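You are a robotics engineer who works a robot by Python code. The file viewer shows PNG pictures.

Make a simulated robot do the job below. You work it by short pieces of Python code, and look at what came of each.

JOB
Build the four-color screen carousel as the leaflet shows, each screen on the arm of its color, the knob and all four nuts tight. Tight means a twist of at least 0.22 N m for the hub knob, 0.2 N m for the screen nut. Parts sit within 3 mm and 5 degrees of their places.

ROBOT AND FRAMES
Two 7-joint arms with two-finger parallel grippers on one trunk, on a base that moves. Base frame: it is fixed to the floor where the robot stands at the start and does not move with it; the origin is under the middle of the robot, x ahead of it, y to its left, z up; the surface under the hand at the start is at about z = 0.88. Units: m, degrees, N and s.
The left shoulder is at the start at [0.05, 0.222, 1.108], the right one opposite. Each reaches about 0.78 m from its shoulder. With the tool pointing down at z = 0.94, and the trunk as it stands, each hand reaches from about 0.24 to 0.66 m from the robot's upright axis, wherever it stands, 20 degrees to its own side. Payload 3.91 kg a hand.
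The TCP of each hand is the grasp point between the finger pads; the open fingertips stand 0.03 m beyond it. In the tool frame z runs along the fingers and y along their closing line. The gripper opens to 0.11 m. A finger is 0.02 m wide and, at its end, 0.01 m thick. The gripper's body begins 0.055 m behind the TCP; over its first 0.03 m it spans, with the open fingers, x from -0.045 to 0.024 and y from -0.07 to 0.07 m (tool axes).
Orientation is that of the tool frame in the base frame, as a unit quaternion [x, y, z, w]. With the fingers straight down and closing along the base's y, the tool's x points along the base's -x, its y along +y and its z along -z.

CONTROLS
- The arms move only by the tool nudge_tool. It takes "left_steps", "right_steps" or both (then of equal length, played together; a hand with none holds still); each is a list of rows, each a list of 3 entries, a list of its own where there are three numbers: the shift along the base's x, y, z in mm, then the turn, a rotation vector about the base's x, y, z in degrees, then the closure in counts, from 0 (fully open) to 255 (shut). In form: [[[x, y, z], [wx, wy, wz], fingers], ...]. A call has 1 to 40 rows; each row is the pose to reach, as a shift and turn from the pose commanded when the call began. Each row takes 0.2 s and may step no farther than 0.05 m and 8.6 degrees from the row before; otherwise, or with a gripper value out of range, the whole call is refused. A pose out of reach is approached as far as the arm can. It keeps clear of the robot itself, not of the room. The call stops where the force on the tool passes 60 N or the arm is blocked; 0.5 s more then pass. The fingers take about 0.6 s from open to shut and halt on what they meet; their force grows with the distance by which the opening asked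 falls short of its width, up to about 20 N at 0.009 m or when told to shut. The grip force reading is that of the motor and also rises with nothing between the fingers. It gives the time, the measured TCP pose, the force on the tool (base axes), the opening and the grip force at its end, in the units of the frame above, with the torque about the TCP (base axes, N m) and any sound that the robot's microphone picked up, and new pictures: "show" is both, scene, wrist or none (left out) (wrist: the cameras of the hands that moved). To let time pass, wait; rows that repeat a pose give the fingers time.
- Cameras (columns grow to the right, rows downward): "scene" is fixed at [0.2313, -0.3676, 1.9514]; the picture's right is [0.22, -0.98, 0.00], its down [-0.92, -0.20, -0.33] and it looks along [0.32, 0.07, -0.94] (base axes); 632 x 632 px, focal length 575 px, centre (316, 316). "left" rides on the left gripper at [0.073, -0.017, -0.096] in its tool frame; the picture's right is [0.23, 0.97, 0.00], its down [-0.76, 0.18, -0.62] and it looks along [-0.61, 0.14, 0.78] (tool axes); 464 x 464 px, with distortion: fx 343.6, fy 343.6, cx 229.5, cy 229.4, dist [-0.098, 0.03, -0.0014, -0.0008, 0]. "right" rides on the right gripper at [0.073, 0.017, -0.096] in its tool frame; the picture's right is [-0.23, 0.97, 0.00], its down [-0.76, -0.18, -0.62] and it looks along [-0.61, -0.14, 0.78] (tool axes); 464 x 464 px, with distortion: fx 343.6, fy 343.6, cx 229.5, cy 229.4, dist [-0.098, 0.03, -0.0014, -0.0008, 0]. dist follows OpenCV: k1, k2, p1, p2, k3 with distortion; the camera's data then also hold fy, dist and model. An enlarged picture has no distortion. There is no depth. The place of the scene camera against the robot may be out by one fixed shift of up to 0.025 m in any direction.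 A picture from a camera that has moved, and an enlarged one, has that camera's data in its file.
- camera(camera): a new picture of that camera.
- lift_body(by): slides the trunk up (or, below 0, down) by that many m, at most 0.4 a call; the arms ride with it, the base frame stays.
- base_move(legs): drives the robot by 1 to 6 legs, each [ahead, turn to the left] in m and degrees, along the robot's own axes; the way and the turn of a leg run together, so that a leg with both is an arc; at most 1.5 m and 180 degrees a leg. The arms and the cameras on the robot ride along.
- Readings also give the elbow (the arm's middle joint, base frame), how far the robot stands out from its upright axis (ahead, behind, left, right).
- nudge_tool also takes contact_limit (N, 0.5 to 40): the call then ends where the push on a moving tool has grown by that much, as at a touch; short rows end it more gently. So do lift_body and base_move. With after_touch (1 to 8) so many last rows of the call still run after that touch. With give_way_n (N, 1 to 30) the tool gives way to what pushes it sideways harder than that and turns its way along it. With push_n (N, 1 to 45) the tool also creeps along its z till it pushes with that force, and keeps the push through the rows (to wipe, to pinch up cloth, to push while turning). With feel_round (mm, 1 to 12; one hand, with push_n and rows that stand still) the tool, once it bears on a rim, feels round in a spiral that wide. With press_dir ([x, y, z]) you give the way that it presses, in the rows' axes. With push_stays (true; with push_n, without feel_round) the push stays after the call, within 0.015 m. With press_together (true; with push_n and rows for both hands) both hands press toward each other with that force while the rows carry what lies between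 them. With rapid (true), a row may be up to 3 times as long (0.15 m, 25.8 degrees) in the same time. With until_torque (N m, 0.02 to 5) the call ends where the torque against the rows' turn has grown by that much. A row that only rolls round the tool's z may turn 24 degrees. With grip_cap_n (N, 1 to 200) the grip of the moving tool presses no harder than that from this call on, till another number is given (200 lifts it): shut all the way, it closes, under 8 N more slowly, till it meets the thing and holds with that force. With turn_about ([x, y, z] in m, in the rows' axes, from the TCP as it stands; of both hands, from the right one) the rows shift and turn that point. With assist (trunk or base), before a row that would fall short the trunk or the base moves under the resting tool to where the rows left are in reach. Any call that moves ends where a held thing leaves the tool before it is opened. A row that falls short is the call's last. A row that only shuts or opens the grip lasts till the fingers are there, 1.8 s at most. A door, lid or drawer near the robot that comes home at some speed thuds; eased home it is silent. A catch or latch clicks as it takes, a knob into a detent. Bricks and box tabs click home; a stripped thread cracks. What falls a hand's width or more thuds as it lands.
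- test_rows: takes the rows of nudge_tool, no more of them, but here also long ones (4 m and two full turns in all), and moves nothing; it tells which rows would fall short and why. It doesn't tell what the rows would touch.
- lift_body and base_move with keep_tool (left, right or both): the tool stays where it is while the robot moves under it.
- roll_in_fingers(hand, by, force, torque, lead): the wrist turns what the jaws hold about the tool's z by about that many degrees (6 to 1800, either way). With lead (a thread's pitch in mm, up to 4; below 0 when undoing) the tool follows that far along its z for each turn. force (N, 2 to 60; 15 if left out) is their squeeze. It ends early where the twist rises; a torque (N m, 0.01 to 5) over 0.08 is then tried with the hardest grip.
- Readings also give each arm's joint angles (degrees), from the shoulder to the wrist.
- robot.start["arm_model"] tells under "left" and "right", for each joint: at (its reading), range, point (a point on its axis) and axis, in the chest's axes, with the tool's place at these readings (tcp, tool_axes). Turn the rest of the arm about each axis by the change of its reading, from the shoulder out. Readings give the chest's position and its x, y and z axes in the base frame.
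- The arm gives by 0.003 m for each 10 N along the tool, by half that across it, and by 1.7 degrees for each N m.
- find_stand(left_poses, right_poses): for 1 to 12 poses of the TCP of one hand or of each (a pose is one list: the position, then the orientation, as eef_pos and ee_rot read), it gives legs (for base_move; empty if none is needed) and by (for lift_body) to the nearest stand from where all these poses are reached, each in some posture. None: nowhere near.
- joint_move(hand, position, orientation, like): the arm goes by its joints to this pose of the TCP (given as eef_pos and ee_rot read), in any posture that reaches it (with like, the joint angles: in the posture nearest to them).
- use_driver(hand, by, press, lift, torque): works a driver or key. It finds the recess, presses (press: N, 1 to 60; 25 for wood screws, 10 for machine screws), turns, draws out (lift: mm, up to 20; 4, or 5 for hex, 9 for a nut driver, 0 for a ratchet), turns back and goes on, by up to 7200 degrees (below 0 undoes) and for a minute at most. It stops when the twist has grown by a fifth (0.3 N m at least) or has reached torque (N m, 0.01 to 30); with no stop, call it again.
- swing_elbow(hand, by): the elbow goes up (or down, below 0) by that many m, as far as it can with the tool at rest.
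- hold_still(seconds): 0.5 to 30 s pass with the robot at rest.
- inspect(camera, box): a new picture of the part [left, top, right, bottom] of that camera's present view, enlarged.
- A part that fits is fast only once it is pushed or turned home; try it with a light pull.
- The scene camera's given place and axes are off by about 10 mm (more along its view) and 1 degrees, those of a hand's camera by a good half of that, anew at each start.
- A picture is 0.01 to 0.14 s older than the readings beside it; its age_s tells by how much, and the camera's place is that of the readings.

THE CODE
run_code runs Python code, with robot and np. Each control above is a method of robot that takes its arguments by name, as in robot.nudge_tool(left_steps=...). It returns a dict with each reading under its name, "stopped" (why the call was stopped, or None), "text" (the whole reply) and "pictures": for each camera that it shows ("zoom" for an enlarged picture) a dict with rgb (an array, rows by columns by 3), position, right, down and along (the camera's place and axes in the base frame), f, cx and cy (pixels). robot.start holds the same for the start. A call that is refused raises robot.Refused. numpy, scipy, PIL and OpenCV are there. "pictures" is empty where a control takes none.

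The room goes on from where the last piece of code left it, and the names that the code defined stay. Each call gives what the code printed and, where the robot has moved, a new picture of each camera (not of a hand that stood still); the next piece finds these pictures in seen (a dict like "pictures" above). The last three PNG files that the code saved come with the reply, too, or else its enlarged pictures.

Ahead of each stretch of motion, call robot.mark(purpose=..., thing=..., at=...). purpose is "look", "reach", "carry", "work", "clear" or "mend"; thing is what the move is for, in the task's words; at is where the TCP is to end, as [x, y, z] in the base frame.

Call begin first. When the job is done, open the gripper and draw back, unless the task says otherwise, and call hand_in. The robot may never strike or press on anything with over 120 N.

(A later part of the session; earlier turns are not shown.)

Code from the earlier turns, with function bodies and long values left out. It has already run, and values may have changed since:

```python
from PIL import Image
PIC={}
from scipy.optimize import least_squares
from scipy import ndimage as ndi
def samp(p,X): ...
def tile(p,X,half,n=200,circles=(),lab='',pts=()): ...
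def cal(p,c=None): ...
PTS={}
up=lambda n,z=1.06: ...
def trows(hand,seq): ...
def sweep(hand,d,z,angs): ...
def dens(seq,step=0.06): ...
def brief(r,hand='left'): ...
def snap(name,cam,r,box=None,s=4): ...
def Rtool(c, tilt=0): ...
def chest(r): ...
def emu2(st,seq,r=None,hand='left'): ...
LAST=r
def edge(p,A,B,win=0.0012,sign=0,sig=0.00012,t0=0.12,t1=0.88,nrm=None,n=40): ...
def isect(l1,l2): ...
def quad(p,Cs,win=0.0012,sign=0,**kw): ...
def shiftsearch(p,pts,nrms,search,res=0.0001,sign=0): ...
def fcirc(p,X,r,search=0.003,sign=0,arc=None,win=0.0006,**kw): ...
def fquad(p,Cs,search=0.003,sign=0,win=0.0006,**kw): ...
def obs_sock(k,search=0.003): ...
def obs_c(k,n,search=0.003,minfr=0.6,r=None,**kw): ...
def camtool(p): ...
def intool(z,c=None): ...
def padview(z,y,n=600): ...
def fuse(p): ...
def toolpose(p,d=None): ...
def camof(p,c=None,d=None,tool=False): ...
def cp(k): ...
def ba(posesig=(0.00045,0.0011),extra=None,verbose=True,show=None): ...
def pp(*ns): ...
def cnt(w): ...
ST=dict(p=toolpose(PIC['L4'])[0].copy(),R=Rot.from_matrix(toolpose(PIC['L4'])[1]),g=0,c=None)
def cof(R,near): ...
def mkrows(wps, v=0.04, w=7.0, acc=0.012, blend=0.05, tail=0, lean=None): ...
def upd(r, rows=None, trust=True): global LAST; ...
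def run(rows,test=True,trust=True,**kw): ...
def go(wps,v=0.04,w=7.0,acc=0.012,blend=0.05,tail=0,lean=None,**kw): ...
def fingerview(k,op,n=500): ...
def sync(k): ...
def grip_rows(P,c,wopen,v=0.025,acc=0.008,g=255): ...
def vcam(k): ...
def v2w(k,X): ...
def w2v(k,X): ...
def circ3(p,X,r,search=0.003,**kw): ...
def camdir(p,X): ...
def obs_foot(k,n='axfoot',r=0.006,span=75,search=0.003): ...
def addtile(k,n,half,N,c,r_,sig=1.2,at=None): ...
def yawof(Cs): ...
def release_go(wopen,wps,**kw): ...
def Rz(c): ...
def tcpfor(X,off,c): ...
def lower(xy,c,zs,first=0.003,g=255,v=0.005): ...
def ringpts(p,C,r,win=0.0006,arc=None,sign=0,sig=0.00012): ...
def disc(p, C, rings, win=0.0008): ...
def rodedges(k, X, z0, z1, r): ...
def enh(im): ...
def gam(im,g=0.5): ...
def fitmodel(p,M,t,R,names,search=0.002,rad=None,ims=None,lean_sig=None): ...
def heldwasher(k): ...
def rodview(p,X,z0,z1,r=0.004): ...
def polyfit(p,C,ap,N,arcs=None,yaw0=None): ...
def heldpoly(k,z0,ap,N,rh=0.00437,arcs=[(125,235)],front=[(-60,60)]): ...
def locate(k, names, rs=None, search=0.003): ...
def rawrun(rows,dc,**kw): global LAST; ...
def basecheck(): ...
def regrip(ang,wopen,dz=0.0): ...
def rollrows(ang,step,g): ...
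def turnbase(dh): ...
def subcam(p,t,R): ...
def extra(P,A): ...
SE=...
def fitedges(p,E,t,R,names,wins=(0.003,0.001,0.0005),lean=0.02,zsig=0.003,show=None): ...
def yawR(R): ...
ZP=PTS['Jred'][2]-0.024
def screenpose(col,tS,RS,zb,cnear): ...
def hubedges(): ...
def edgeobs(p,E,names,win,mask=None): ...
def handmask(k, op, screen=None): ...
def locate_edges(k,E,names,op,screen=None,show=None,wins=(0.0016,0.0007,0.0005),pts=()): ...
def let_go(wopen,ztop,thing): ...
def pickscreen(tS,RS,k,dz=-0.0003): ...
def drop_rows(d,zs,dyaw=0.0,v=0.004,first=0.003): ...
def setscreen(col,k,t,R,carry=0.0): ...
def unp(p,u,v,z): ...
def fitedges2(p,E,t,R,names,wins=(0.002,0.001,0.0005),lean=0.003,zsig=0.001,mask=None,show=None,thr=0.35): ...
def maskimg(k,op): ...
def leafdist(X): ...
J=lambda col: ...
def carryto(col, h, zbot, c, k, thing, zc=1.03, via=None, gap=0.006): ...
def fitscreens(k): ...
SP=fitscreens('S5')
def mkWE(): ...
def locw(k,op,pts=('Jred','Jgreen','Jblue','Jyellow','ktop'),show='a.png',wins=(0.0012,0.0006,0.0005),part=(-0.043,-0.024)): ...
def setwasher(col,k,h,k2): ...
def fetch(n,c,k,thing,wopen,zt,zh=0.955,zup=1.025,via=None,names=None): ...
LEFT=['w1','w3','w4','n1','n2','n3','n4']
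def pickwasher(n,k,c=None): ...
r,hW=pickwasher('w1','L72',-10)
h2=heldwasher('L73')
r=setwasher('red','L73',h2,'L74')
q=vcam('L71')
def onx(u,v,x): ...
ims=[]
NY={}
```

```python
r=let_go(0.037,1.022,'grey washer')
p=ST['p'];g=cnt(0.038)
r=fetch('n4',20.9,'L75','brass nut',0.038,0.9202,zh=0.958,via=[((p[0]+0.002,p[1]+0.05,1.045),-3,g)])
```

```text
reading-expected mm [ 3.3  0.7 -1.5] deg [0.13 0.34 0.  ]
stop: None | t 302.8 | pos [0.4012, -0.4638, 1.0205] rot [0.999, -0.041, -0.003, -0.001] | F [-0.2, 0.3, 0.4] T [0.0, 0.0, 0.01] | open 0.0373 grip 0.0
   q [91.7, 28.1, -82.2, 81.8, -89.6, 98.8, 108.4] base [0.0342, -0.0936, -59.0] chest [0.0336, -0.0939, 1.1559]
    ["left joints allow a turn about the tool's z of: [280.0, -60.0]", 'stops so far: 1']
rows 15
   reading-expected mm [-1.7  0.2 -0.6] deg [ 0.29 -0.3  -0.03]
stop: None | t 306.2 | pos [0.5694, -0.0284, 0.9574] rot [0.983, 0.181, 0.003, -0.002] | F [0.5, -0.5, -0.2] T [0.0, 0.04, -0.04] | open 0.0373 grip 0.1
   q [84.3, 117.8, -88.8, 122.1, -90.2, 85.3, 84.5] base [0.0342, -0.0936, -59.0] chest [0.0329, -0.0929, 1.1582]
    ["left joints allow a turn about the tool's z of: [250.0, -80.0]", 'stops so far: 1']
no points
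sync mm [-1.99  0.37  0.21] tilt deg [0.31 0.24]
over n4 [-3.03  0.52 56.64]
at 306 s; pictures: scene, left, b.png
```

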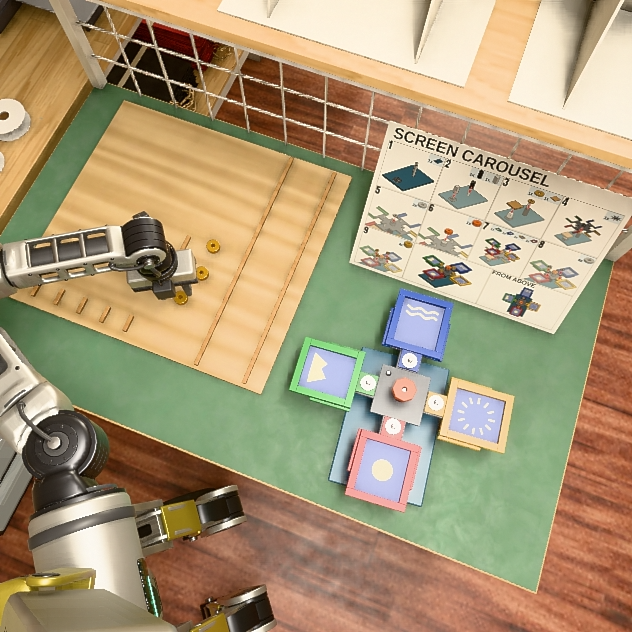

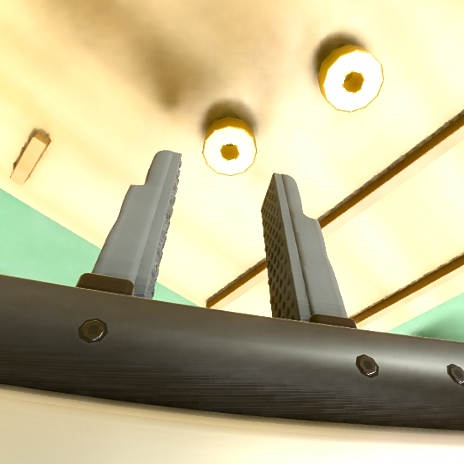

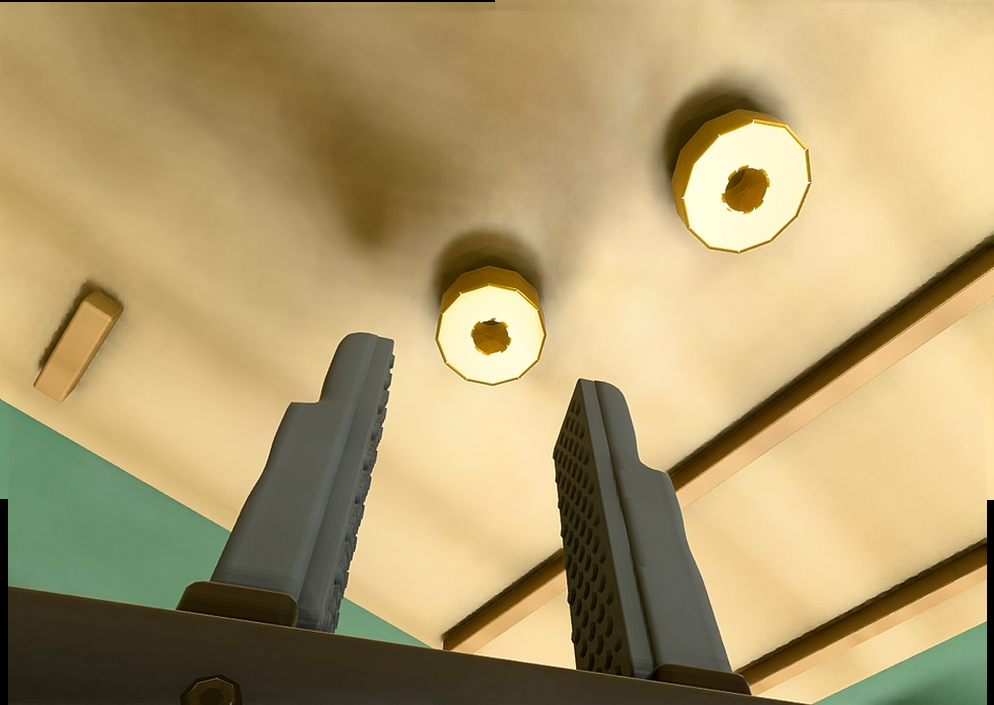

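```python
def nutfit(p,C,yaw,aps=(0.0124,),free_z=False,faces=None,wins=(0.0015,0.0006,0.0004),show=None,lab=''):
    # model: far faces by silhouette (apothem 13, 0.6 below top), near faces by the foot of the side (11 below top), all faces by the top's rim
    C=np.array(C,float);o=p['position']
    for it,win in enumerate(wins):
        rays=[];mod=[]
        for i in range(12):
            if faces is not None and not faces(((yaw+30*i)+180)%360-180): continue
            nn=Rz(yaw+30*i)@[1,0,0];tt=Rz(yaw+30*i)@[0,1,0];v=o-(C+0.013*nn);f_=(v@nn)/v[2]
            L=[]
            if f_<-0.12: L.append((0.013,-0.0006 if f_>-1 else 0))
            if f_>0.2: L+= [(0.013,-0.0105)]+([(0.0127,-0.0003)] if it else [])
            for ap,dz in L:
                ds=np.arange(-win-0.0004,win+0.0004,0.00004);ts=np.linspace(-0.0024,0.0024,7)
                P=(C+[0,0,dz]+ap*nn+ts[:,None]*tt)[:,None,:]+ds[None,:,None]*nn
                g=np.linalg.norm(ndi.gaussian_filter1d(samp(p,P),3,axis=1,order=1,mode='nearest'),axis=2);g[:,np.abs(ds)>win]=0
                for j in range(7): rays.append(P[j,g[j].argmax()]-o);mod.append((i,ap,dz))
        rays=np.array(rays);mod=np.array(mod)
        def f(x):
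            z=x[2] if free_z else C[2];X=o+rays*((z+mod[:,2]-o[2])/rays[:,2])[:,None];a=np.radians(x[3]+30*mod[:,0])
            return (X[:,0]-x[0])*np.cos(a)+(X[:,1]-x[1])*np.sin(a)-mod[:,1]
        s=least_squares(f,np.r_[C,yaw],loss='cauchy',f_scale=max(0.00015,win/4),x_scale=[1e-3]*3+[3])
        C=np.r_[s.x[:2],s.x[2] if free_z else C[2]];yaw=s.x[3]
    V=[C+Rz(yaw+15+30*i)@[0.013/np.cos(np.pi/12),0,0]+[0,0,dz] for i in range(12) for dz in (-0.0006,-0.0105)]
    t=tile(p,C,0.026,450,[(C,0.00437)],lab,pts=[o+(v-o)*(C[2]-o[2])/(v[2]-o[2]) for v in V])
    return C,yaw,float(np.mean(np.abs(s.fun)<0.00025)),t
ims=[]
for k,n in [('L67','n4'),('L71','n1'),('L49','n3'),('L59','n4'),('L75','n4'),('L75','n3')]:
    C,y,fr,t=nutfit(cp(k),PTS[n],NY[n],lab=k+n);ims.append(t);print(k,n,np.round((C-PTS[n])*1000,2),'yaw %.1f %.2f'%(y,fr))
Image.fromarray(np.vstack([np.hstack(ims[:3]),np.hstack(ims[3:])])).save('a.png')
```

```text
L67 n4 [-0.02  0.11  0.  ] yaw 18.1 0.83
L71 n1 [0.04 0.3  0.  ] yaw 3.2 0.66
L49 n3 [ 0.18 -0.2   0.  ] yaw 22.2 0.72
L59 n4 [-0.02 -0.04  0.  ] yaw 13.2 0.54
L75 n4 [-0.3  -0.04  0.  ] yaw 20.8 0.64
L75 n3 [ 0.42 -0.37  0.  ] yaw 25.3 0.55
at 306 s; pictures: a.png
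```

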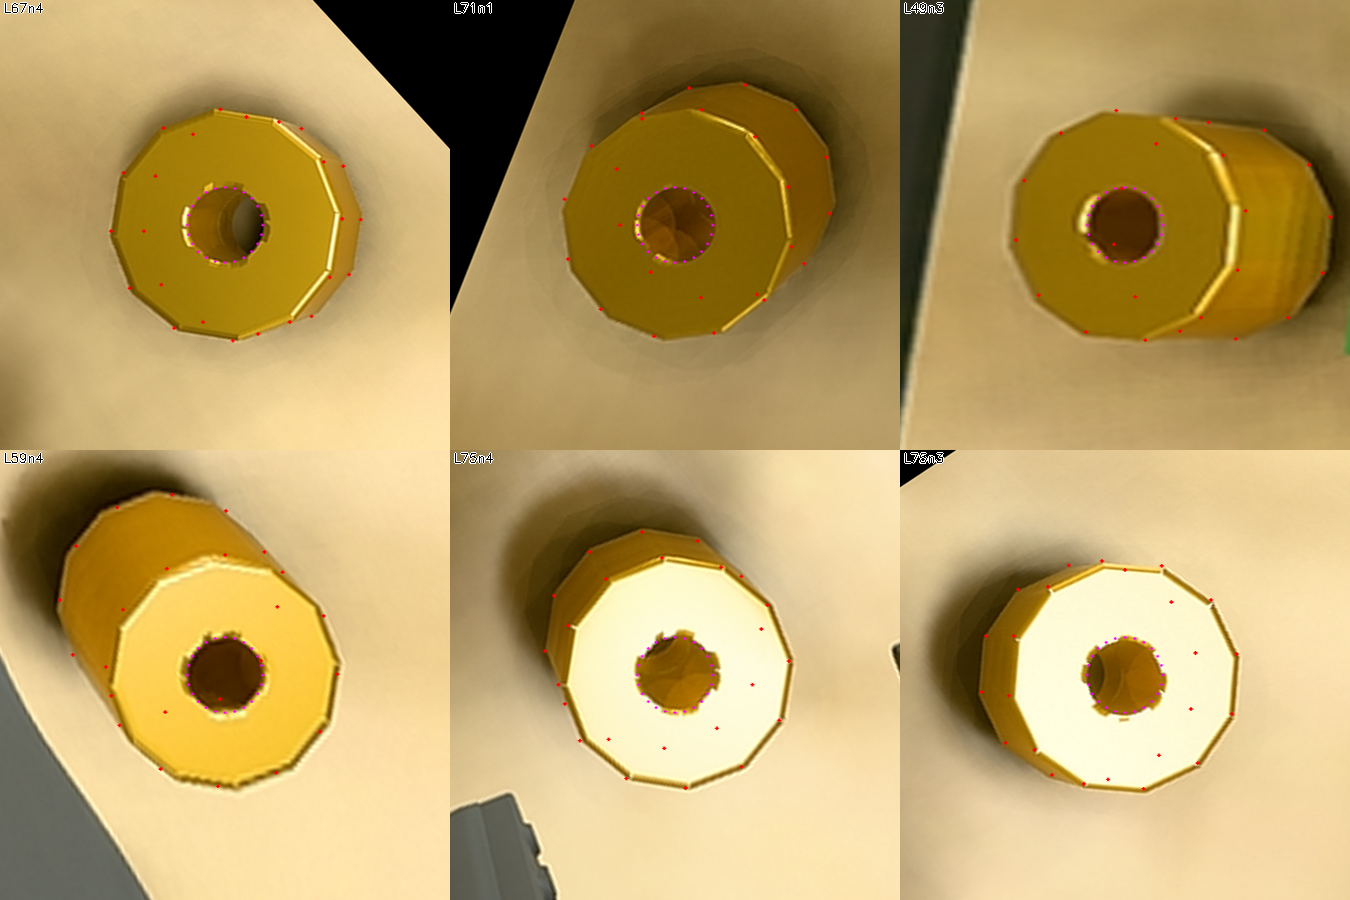

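```python
def heldnut(k,z0=-0.019):
    q=vcam(k);C,y,fr,t=nutfit(q,[0,0,z0],0.0,faces=lambda a:abs(abs(a)-90)>35,lab=k)
    C,y,fr,t=nutfit(q,C,0.0,faces=lambda a:abs(abs(a)-90)>35,lab=k,wins=(0.0006,0.0004))
    try: h=fcirc(q,C,0.00437,0.001);hs='hole %s r %.2f %.2f'%(np.round(h[0]*1000,2),h[1]*1000,h[2])
    except Exception: hs=''
    print('nut in hand',np.round(C*1000,2),'yaw %.1f %.2f'%(y,fr),hs);return C,t
def picknut(n,k,c,seen_at,f=0.8):
    T=np.array(seen_at);T[:2]+=(1-f)*(ST['p']-T)[:2]
    r=run(grip_rows([T[0],T[1],0.9202],c,0.038,v=0.018,acc=0.006))
    snap(k,'left',r,[100,60,360,330],s=3);fuse(PIC[k]);sync(k)
    h,t=heldnut(k,0.9012-ST['p'][2]);Image.fromarray(PIC[k]['rgb']).save('b.png');Image.fromarray(t).save('a.png');return r,h
r,hN=picknut('n4','L76',20.9,PTS['n4']+[-0.0003,0,0]);LEFT.remove('n4')
```

```text
reading-expected mm [ 0.2 -1.2 -0. ] deg [-0.23 -0.04 -0.17]
stop: None | t 308.1 | pos [0.5705, -0.0297, 0.9202] rot [0.984, 0.18, 0.0, 0.002] | F [0.0, -0.1, 0.2] T [0.0, 0.0, 0.02] | open 0.025 grip 20.2
   q [82.4, 116.5, -94.9, 120.7, -93.1, 78.1, 84.5] base [0.0342, -0.0936, -59.0] chest [0.0339, -0.0942, 1.1555]
    ["left joints allow a turn about the tool's z of: [250.0, -80.0]", 'stops so far: 1']
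sync mm [-0.27 -0.67  0.01] tilt deg [ 0.12 -0.2 ]
nut in hand [  1.13   0.07 -19.01] yaw 0.6 0.98 hole [  0.75   0.03 -19.01] r 4.41 0.47
at 308 s; pictures: scene, left, b.png, a.png
```

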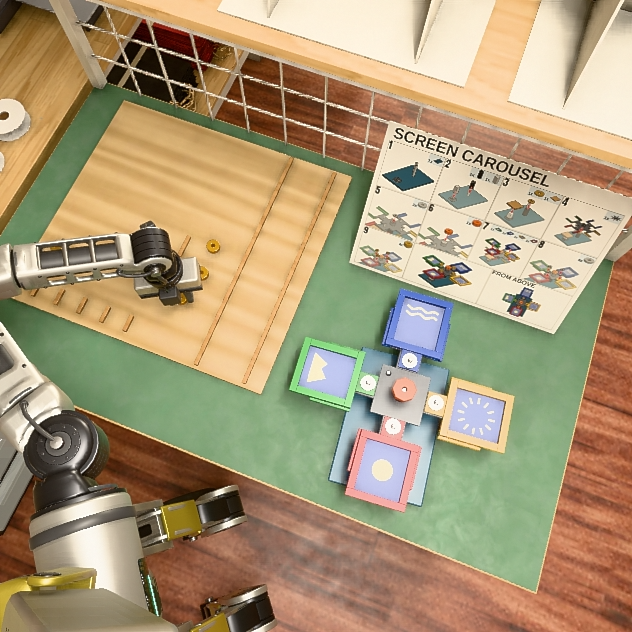

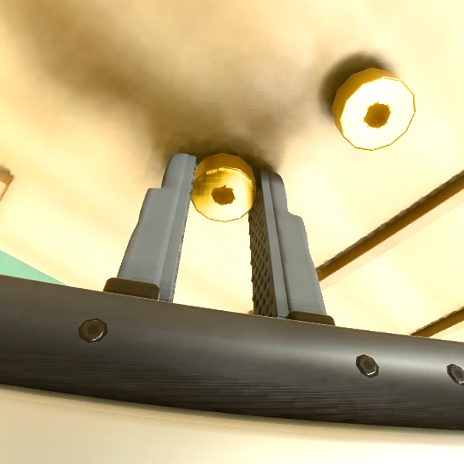

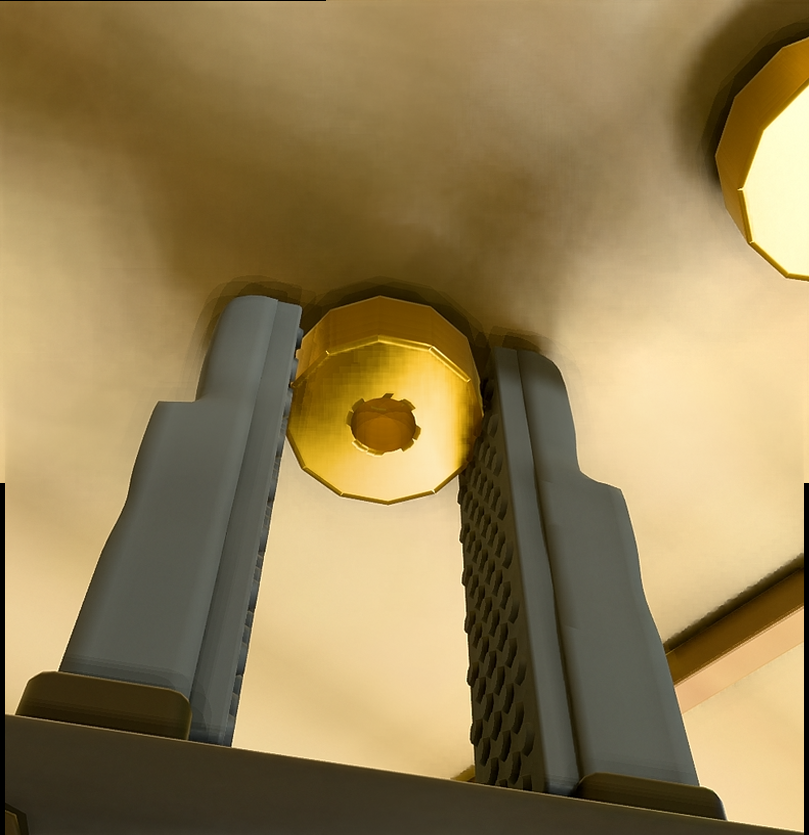

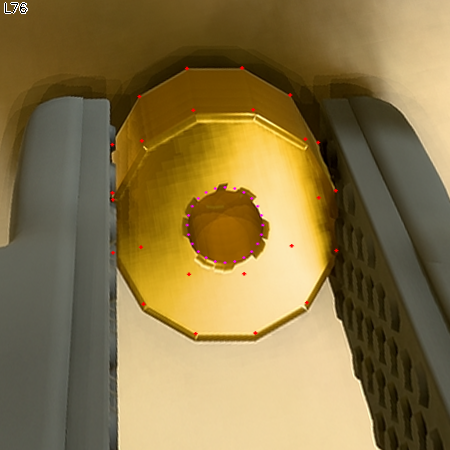

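```python
hN=np.array([0.0007,0.00005,-0.019])
r=carryto('red',hN,hN[2]-0.0166,47,'L77','brass nut for the red screen',zc=1.045,gap=0.005)
locw('L77',r['left_opening'],part=(-0.036,-0.018));sync('L77')
h2,t=heldnut('L77',-0.019);Image.fromarray(t).save('b.png')
print('nut over stud',(v2w('L77',hN-[0,0,0.0166])-J('red'))*1000)
```

```text
rows 17
   reading-expected mm [ 1.   1.4 -0.3] deg [ 0.11  0.05 -0.08]
stop: None | t 311.8 | pos [0.3986, -0.4642, 1.0164] rot [0.917, 0.398, 0.0, -0.001] | F [0.5, -0.5, -0.9] T [-0.01, 0.01, 0.01] | open 0.025 grip 20.1
   q [90.2, 27.8, -81.0, 81.9, -91.0, 99.2, 160.4] base [0.0342, -0.0936, -59.0] chest [0.0316, -0.0955, 1.1589]
    ["left joints allow a turn about the tool's z of: [330.0, -10.0]", 'stops so far: 1']
locw [('Jyellow', [-0.0, -0.3]), ('ktop', [-0.4, -0.5])] 22 edges, median |e| 0.12 d [-0.2  -0.11  0.6 ] [-0.03  0.01  0.06]
sync mm [-0.68  0.11  0.52] tilt deg [-0.08  0.07]
nut in hand [  0.22  -0.06 -19.  ] yaw 0.3 0.67 hole [  0.73   0.01 -19.  ] r 4.39 0.82
nut over stud [-0.1253  0.9819  5.3162]
at 312 s; pictures: scene, left, a.png, b.png
```

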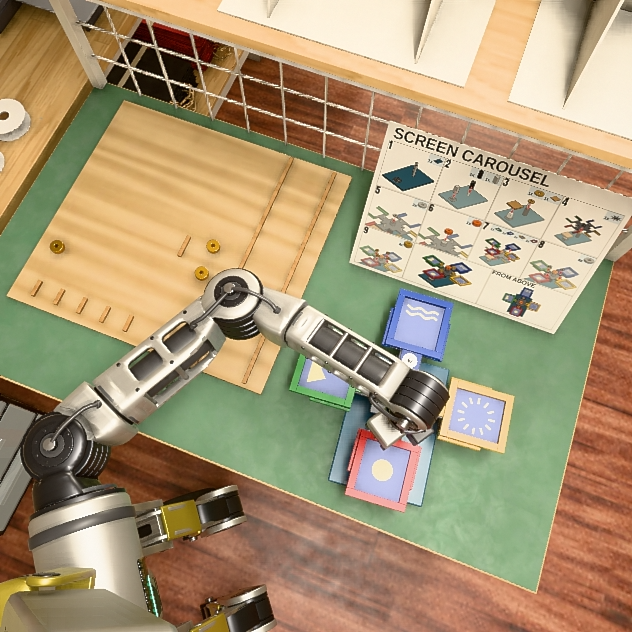

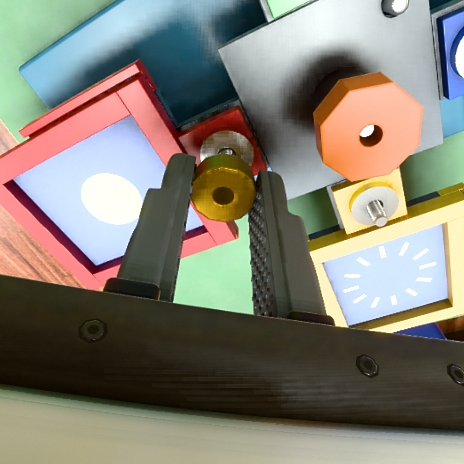

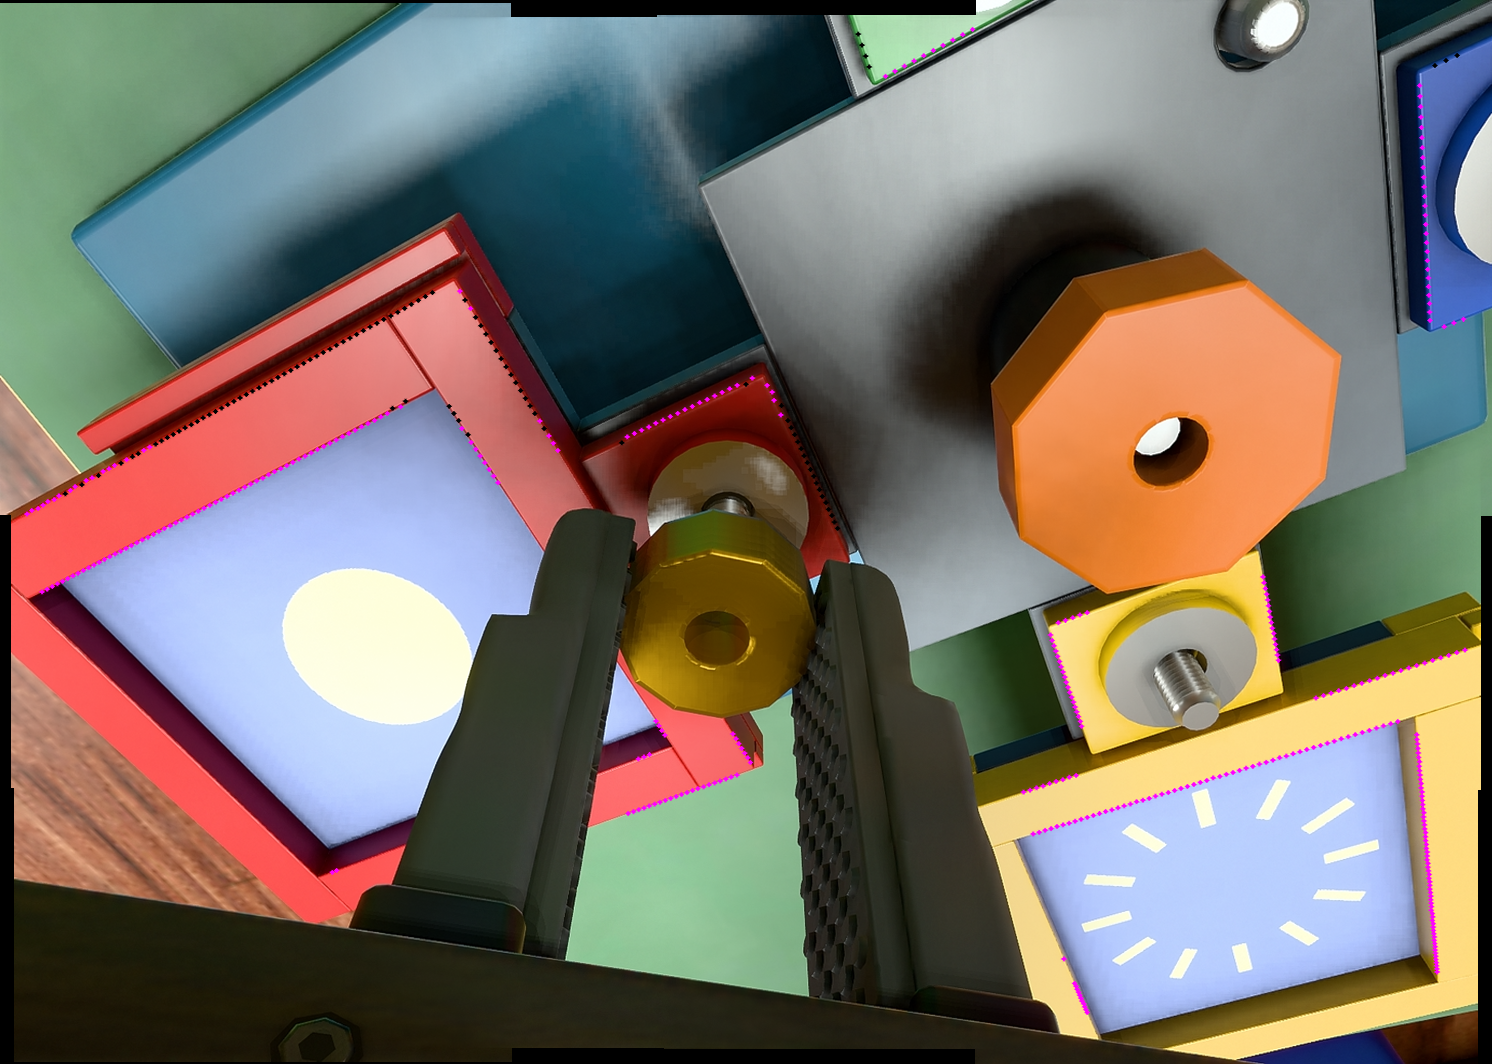

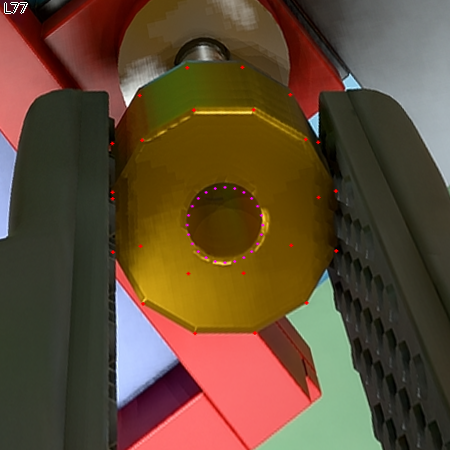

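```python
def nutstate(col,k,h,r,s=2):
    snap(k,'left',r,[0,0,464,330],s=s);fuse(PIC[k]);locw(k,r['left_opening'],part=(h[2]-0.017,h[2]+0.001));sync(k)
    print('nut underside over washer mm',np.round((v2w(k,h-[0,0,0.0166])-np.r_[J(col)[:2],ZP+0.0112])*1000,2),'TCP off stud',np.round((ST['p']-J(col))[:2]*1000,2))
def setnut(col,k,h,k2,f=0.9):
    B=v2w(k,h-[0,0,0.0166]);d=f*(J(col)-B)[:2];zt=ST['p'][2]-(B[2]-(ZP+0.0112));print('shift',np.round(d*1000,2),'seat z',round(zt,4))
    r=run(drop_rows(d,[zt+0.0135,zt+0.006,zt],v=0.003),contact_limit=3)
    nutstate(col,k2,h,r);return r
r=setnut('red','L77',hN,'L78')
```

```text
shift [ 0.11 -0.88] seat z 0.9989
stop: stopped in row 7 (left hand): the force on the tool changed by as much as was asked; the commanded pose now lies on the row's line, as far along as the tool got | t 314.0 | pos [0.398, -0.4648, 1.0023] rot [0.917, 0.398, 0.0, -0.001] | F [-1.2, 0.0, -0.6] T [0.05, 0.0, 0.02] | open 0.0249 grip 20.7
   q [88.7, 27.7, -81.7, 81.9, -92.1, 97.6, 160.3] base [0.0342, -0.0936, -59.0] chest [0.0316, -0.0954, 1.1589]
    ["left joints allow a turn about the tool's z of: [330.0, -10.0]", 'stops so far: 1', "stopped in row 7 (left hand): the force on the tool changed by as much as was asked; the commanded pose now lies on the row's line, as far along as the tool got"]
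locw [('Jyellow', [-0.0, -0.4]), ('ktop', [-0.1, -0.5])] 18 edges, median |e| 0.15 d [ 0.35 -0.98  0.03] [-0.04  0.01  0.03]
sync mm [-0.6  -1.13 -0.9 ] tilt deg [-0.07  0.15]
nut underside over washer mm [-0.23 -0.26  2.45] TCP off stud [-0.63 -0.9 ]
at 314 s; pictures: scene, left, a.png
```

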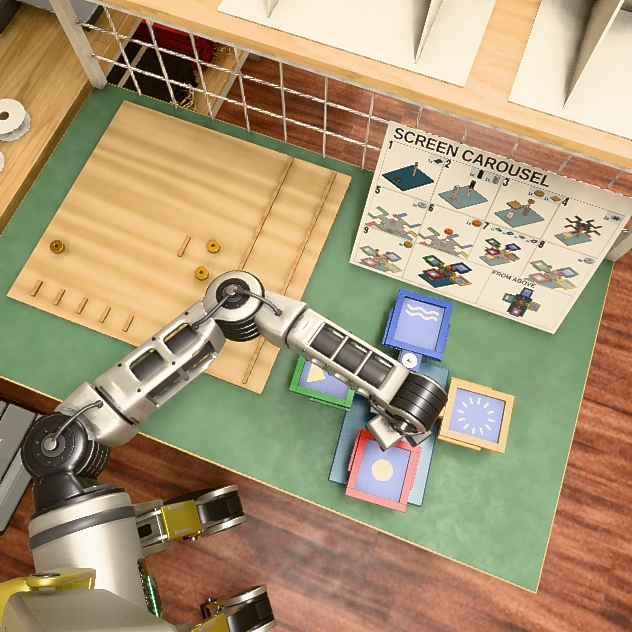

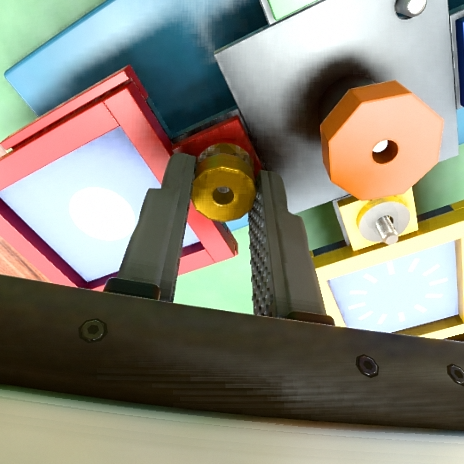

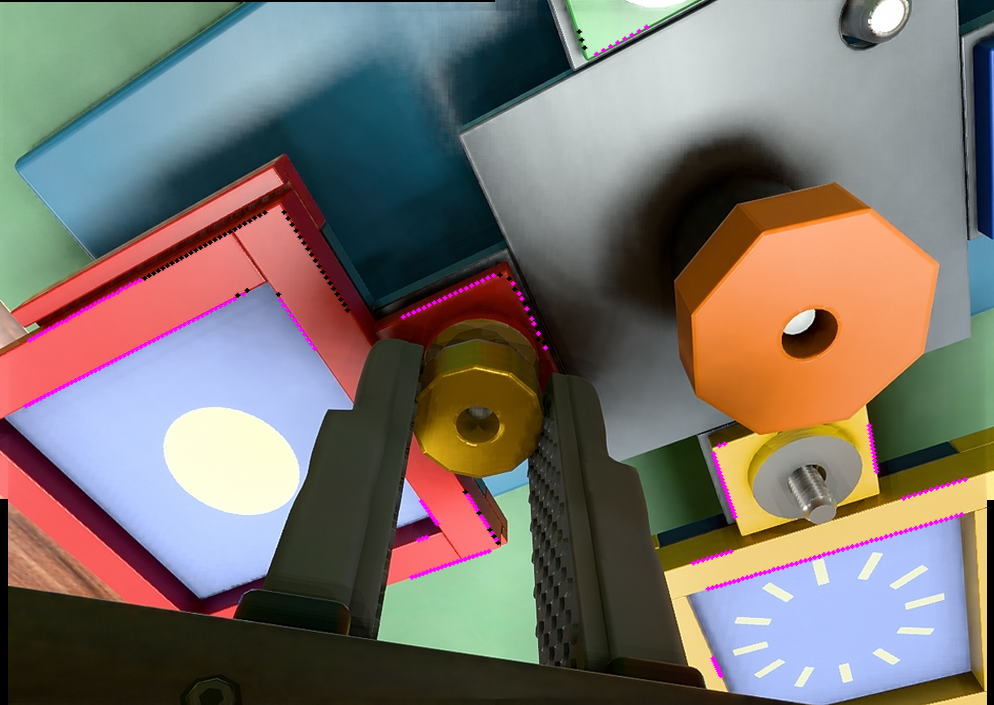

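```python
def strokerows(ang,step,h,off=(0,0)):
    rows=rollrows(ang,step,255);c=ST['c'];h=np.r_[h[:2],0]
    for i,a in enumerate(rows):
        d=(Rz(c)-Rz(c+a[1][2]))@h*1000+np.r_[off,0]*min(1,(i+1)/2)
        a[0]=[round(float(d[0]),3),round(float(d[1]),3),0]
    return rows
ST['fa']=LAST['left_joint angles'][6]-ST['c']
robot.mark(purpose='work',thing='brass nut on the red screen',at=[float(J('red')[0]),float(J('red')[1]),0.9989])
try:
    r=rawrun(strokerows(-315,22.5,hN,(0.2,0.25)),-315,push_n=3,until_torque=0.15)
    nutstate('red','L79',hN,r)
except robot.Refused as e:
    print('refused',e)
```

```text
stop: None | t 317.6 | pos [0.3975, -0.4657, 1.0002] rot [0.694, 0.72, -0.001, 0.001] | F [-0.2, 0.3, 3.2] T [0.02, 0.01, 0.06] | open 0.025 grip 19.7
   q [89.3, 28.1, -82.9, 82.1, -91.6, 96.4, -154.6] base [0.0342, -0.0936, -59.0] chest [0.0314, -0.0953, 1.1589]
locw [('Jblue', [-0.5, -0.9]), ('ktop', [-0.3, -0.8])] 22 edges, median |e| 0.23 d [0.85 0.09 0.14] [-0.04  0.09  0.22]
sync mm [ 0.75 -0.03  0.35] tilt deg [-0.1  -0.22]
nut underside over washer mm [ 0.08 -0.14  1.6 ] TCP off stud [ 0.22 -0.7 ]
at 318 s; pictures: scene, left, a.png
```

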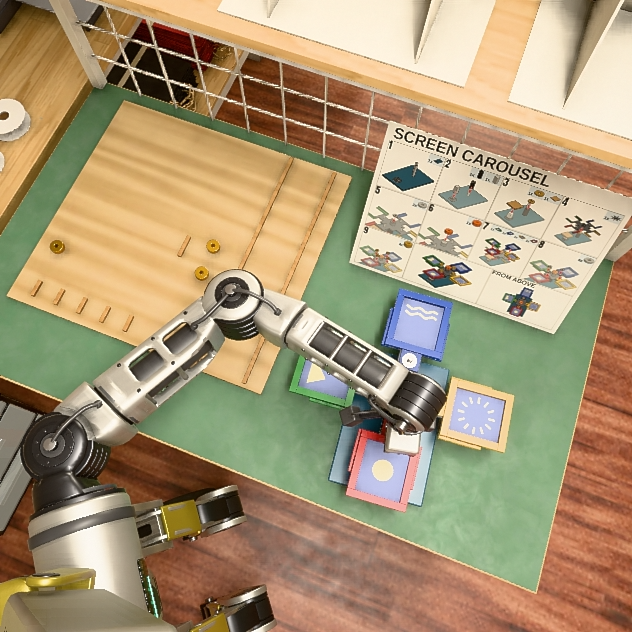

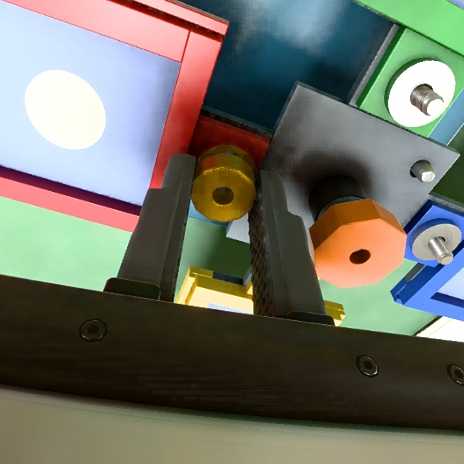

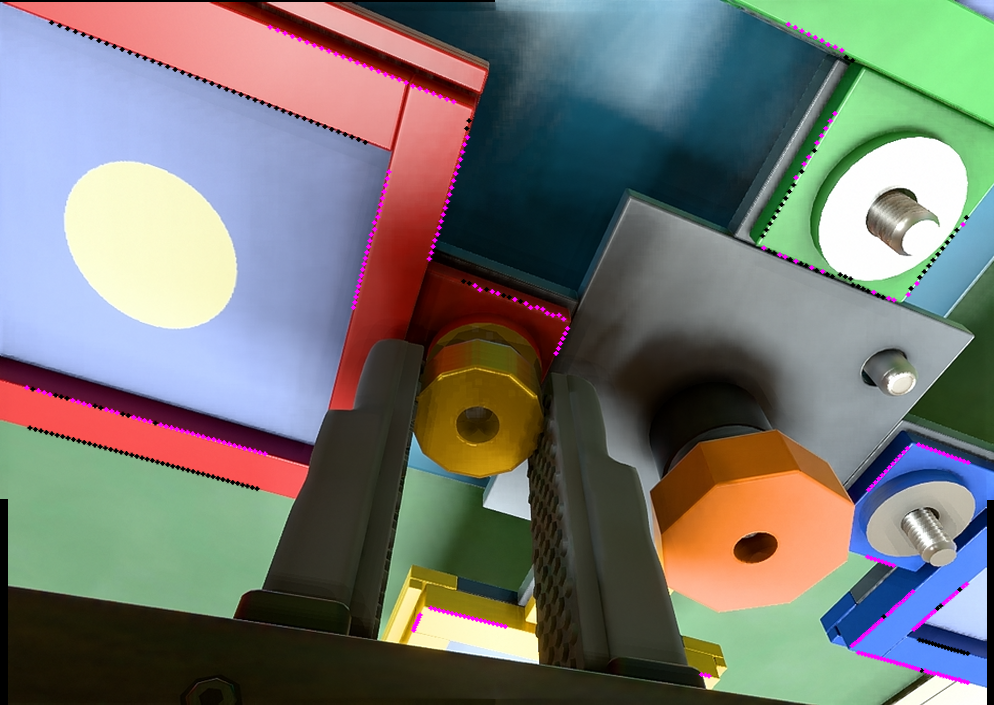

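```python
def regrip2(ang,d,wopen=0.034):
    g=cnt(wopen);d=[round(float(x),3) for x in d];rr=rollrows(ang,23.5,g)
    for a in rr: a[0]=d
    rows=[[[0,0,d[2]],[0,0,0],g]]+rr+[[d,rr[-1][1],255]]
    return rawrun(rows,ang)
def nutpic(col,k,r,ztop):
    snap(k,'left',r,[0,0,464,330],s=3);fuse(PIC[k]);locw(k,r['left_opening'],part=(-0.037,-0.015));sync(k)
    q=vcam(k);z=ztop-ST['p'][2]
    C,rr,fr,_=fcirc(q,np.array([0,0,z]),0.00437,0.002);y,a,f2=polyfit(q,C,0.0128,12,[(125,235)])
    print('TCP off stud',np.round((ST['p']-J(col))[:2]*1000,2),'z %.4f'%ST['p'][2],'| hole in hand',np.round(C*1000,2),'r %.2f %.2f'%(rr*1000,fr),'| yaw %.1f ap %.2f'%((y+15)%30-15,a*1000));return C
r=regrip2(300,[-0.2,0.7,1.0])
hN=nutpic('red','L80',r,0.9815)
```

```text
stop: None | t 321.8 | pos [0.3985, -0.4652, 1.0005] rot [0.961, 0.278, 0.0, 0.0] | F [-0.3, 0.9, 0.0] T [0.02, 0.01, 0.06] | open 0.0262 grip 20.0
   q [86.6, 27.7, -78.9, 82.2, -94.4, 98.9, 145.5] base [0.0342, -0.0936, -59.0] chest [0.0329, -0.0934, 1.1595]
locw [('Jyellow', [-0.3, 0.4]), ('ktop', [2.0, -0.5])] 20 edges, median |e| 0.20 d [ 0.2  -0.33  0.31] [-0.06 -0.04 -0.17]
sync mm [-0.98  0.01  0.19] tilt deg [ 0.1  -0.08]
TCP off stud [-0.5  -0.16] z 1.0007 | hole in hand [  0.18   0.05 -19.19] r 4.39 0.83 | yaw -1.3 ap 13.04
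at 322 s; pictures: scene, left, a.png
```

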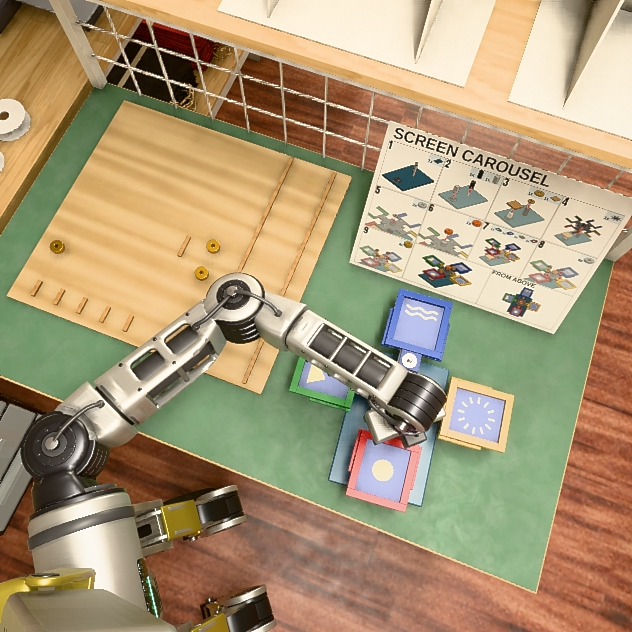

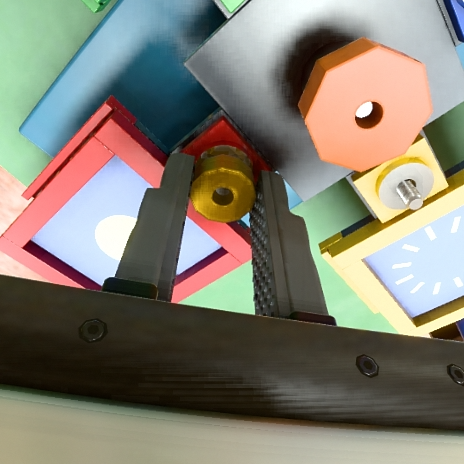

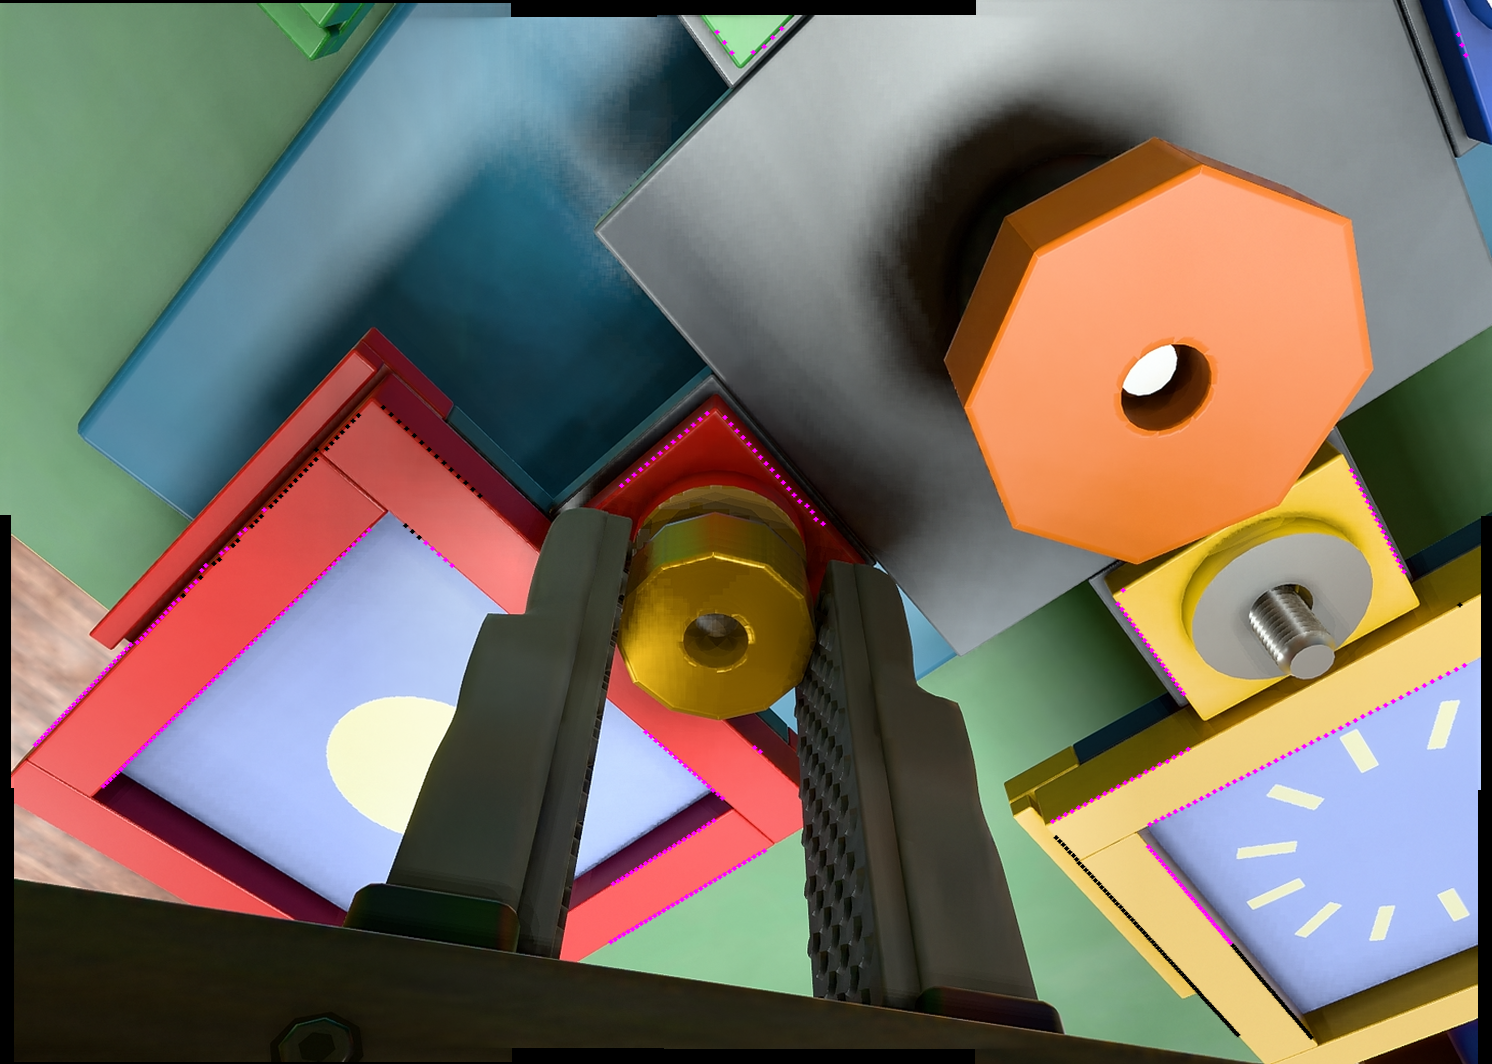

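```python
def hubcheck(k='SH',show=None):
    snap(k,'scene',None,[280,280,530,520],s=4);p=cp(k);out=[]
    for col in ('red','green','blue','yellow'):
        t,R=SP[col];A,B=map(np.array,SE['oo'])
        E={n:(t+R@np.array(a),t+R@np.array(b)) for n,(a,b) in {'+':((-0.126,0.04995,0.01),(-0.10,0.04995,0.01)),'-':((-0.126,-0.04995,0.01),(-0.10,-0.04995,0.01))}.items()}
        o=[]
        for n,(A,B) in E.items():
            tt=np.linspace(0,1,20)[:,None];nn=R@[0,-1,0];ds=np.arange(-0.0065,0.0065,0.00005)
            prof=lambda p_:ndi.gaussian_filter1d(samp(p_,(A+tt*(B-A))[:,None,:]+ds[None,:,None]*nn).mean(0),2,axis=0,order=1,mode='nearest')
            a,b=prof(cp('S5')),prof(p);w=np.abs(ds)<0.002
            sc=[(a[w]*np.roll(b,-s,0)[w]).sum()/np.sqrt((a[w]**2).sum()*(np.roll(b,-s,0)[w]**2).sum()) for s in range(-85,86)]
            i=int(np.argmax(sc));o.append('%.2f deg(%.2f)'%(np.degrees((i-85)*0.00005/0.173),sc[i]))
        out.append((col,o))
    print('turn CCW since S5',out);basecheck()
    if show: Image.fromarray(PIC[k]['rgb']).save(show)
hubcheck(show='b.png')
r=rawrun(strokerows(-300,22.5,hN),-300,push_n=3,until_torque=0.2)
nutstate('red','L81',hN,r)
```

```text
turn CCW since S5 [('red', ['0.41 deg(1.00)', '0.41 deg(1.00)']), ('green', ['-0.28 deg(0.25)', '0.40 deg(0.99)']), ('blue', ['0.40 deg(0.99)', '0.40 deg(0.99)']), ('yellow', ['0.41 deg(1.00)', '0.40 deg(1.00)'])]
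base: front edge x shift mm [-4.54 -6.11] side y shift [-0.    0.01]
stop: None | t 325.4 | pos [0.3978, -0.4664, 0.9995] rot [0.695, 0.719, -0.001, 0.001] | F [-0.1, -0.2, 1.7] T [-0.02, -0.01, 0.01] | open 0.0262 grip 19.3
   q [88.7, 28.0, -82.3, 82.3, -92.2, 96.8, -154.7] base [0.0342, -0.0936, -59.0] chest [0.0328, -0.0933, 1.1595]
locw [('Jblue', [-0.5, -0.7]), ('ktop', [-0.4, -0.8])] 21 edges, median |e| 0.20 d [ 0.39  0.58 -0.13] [-0.01  0.05  0.15]
sync mm [0.39 1.15 0.21] tilt deg [ 0.02 -0.07]
nut underside over washer mm [ 0.13 -0.08  0.58] TCP off stud [ 0.17 -0.22]
at 325 s; pictures: scene, left, b.png, a.png
```

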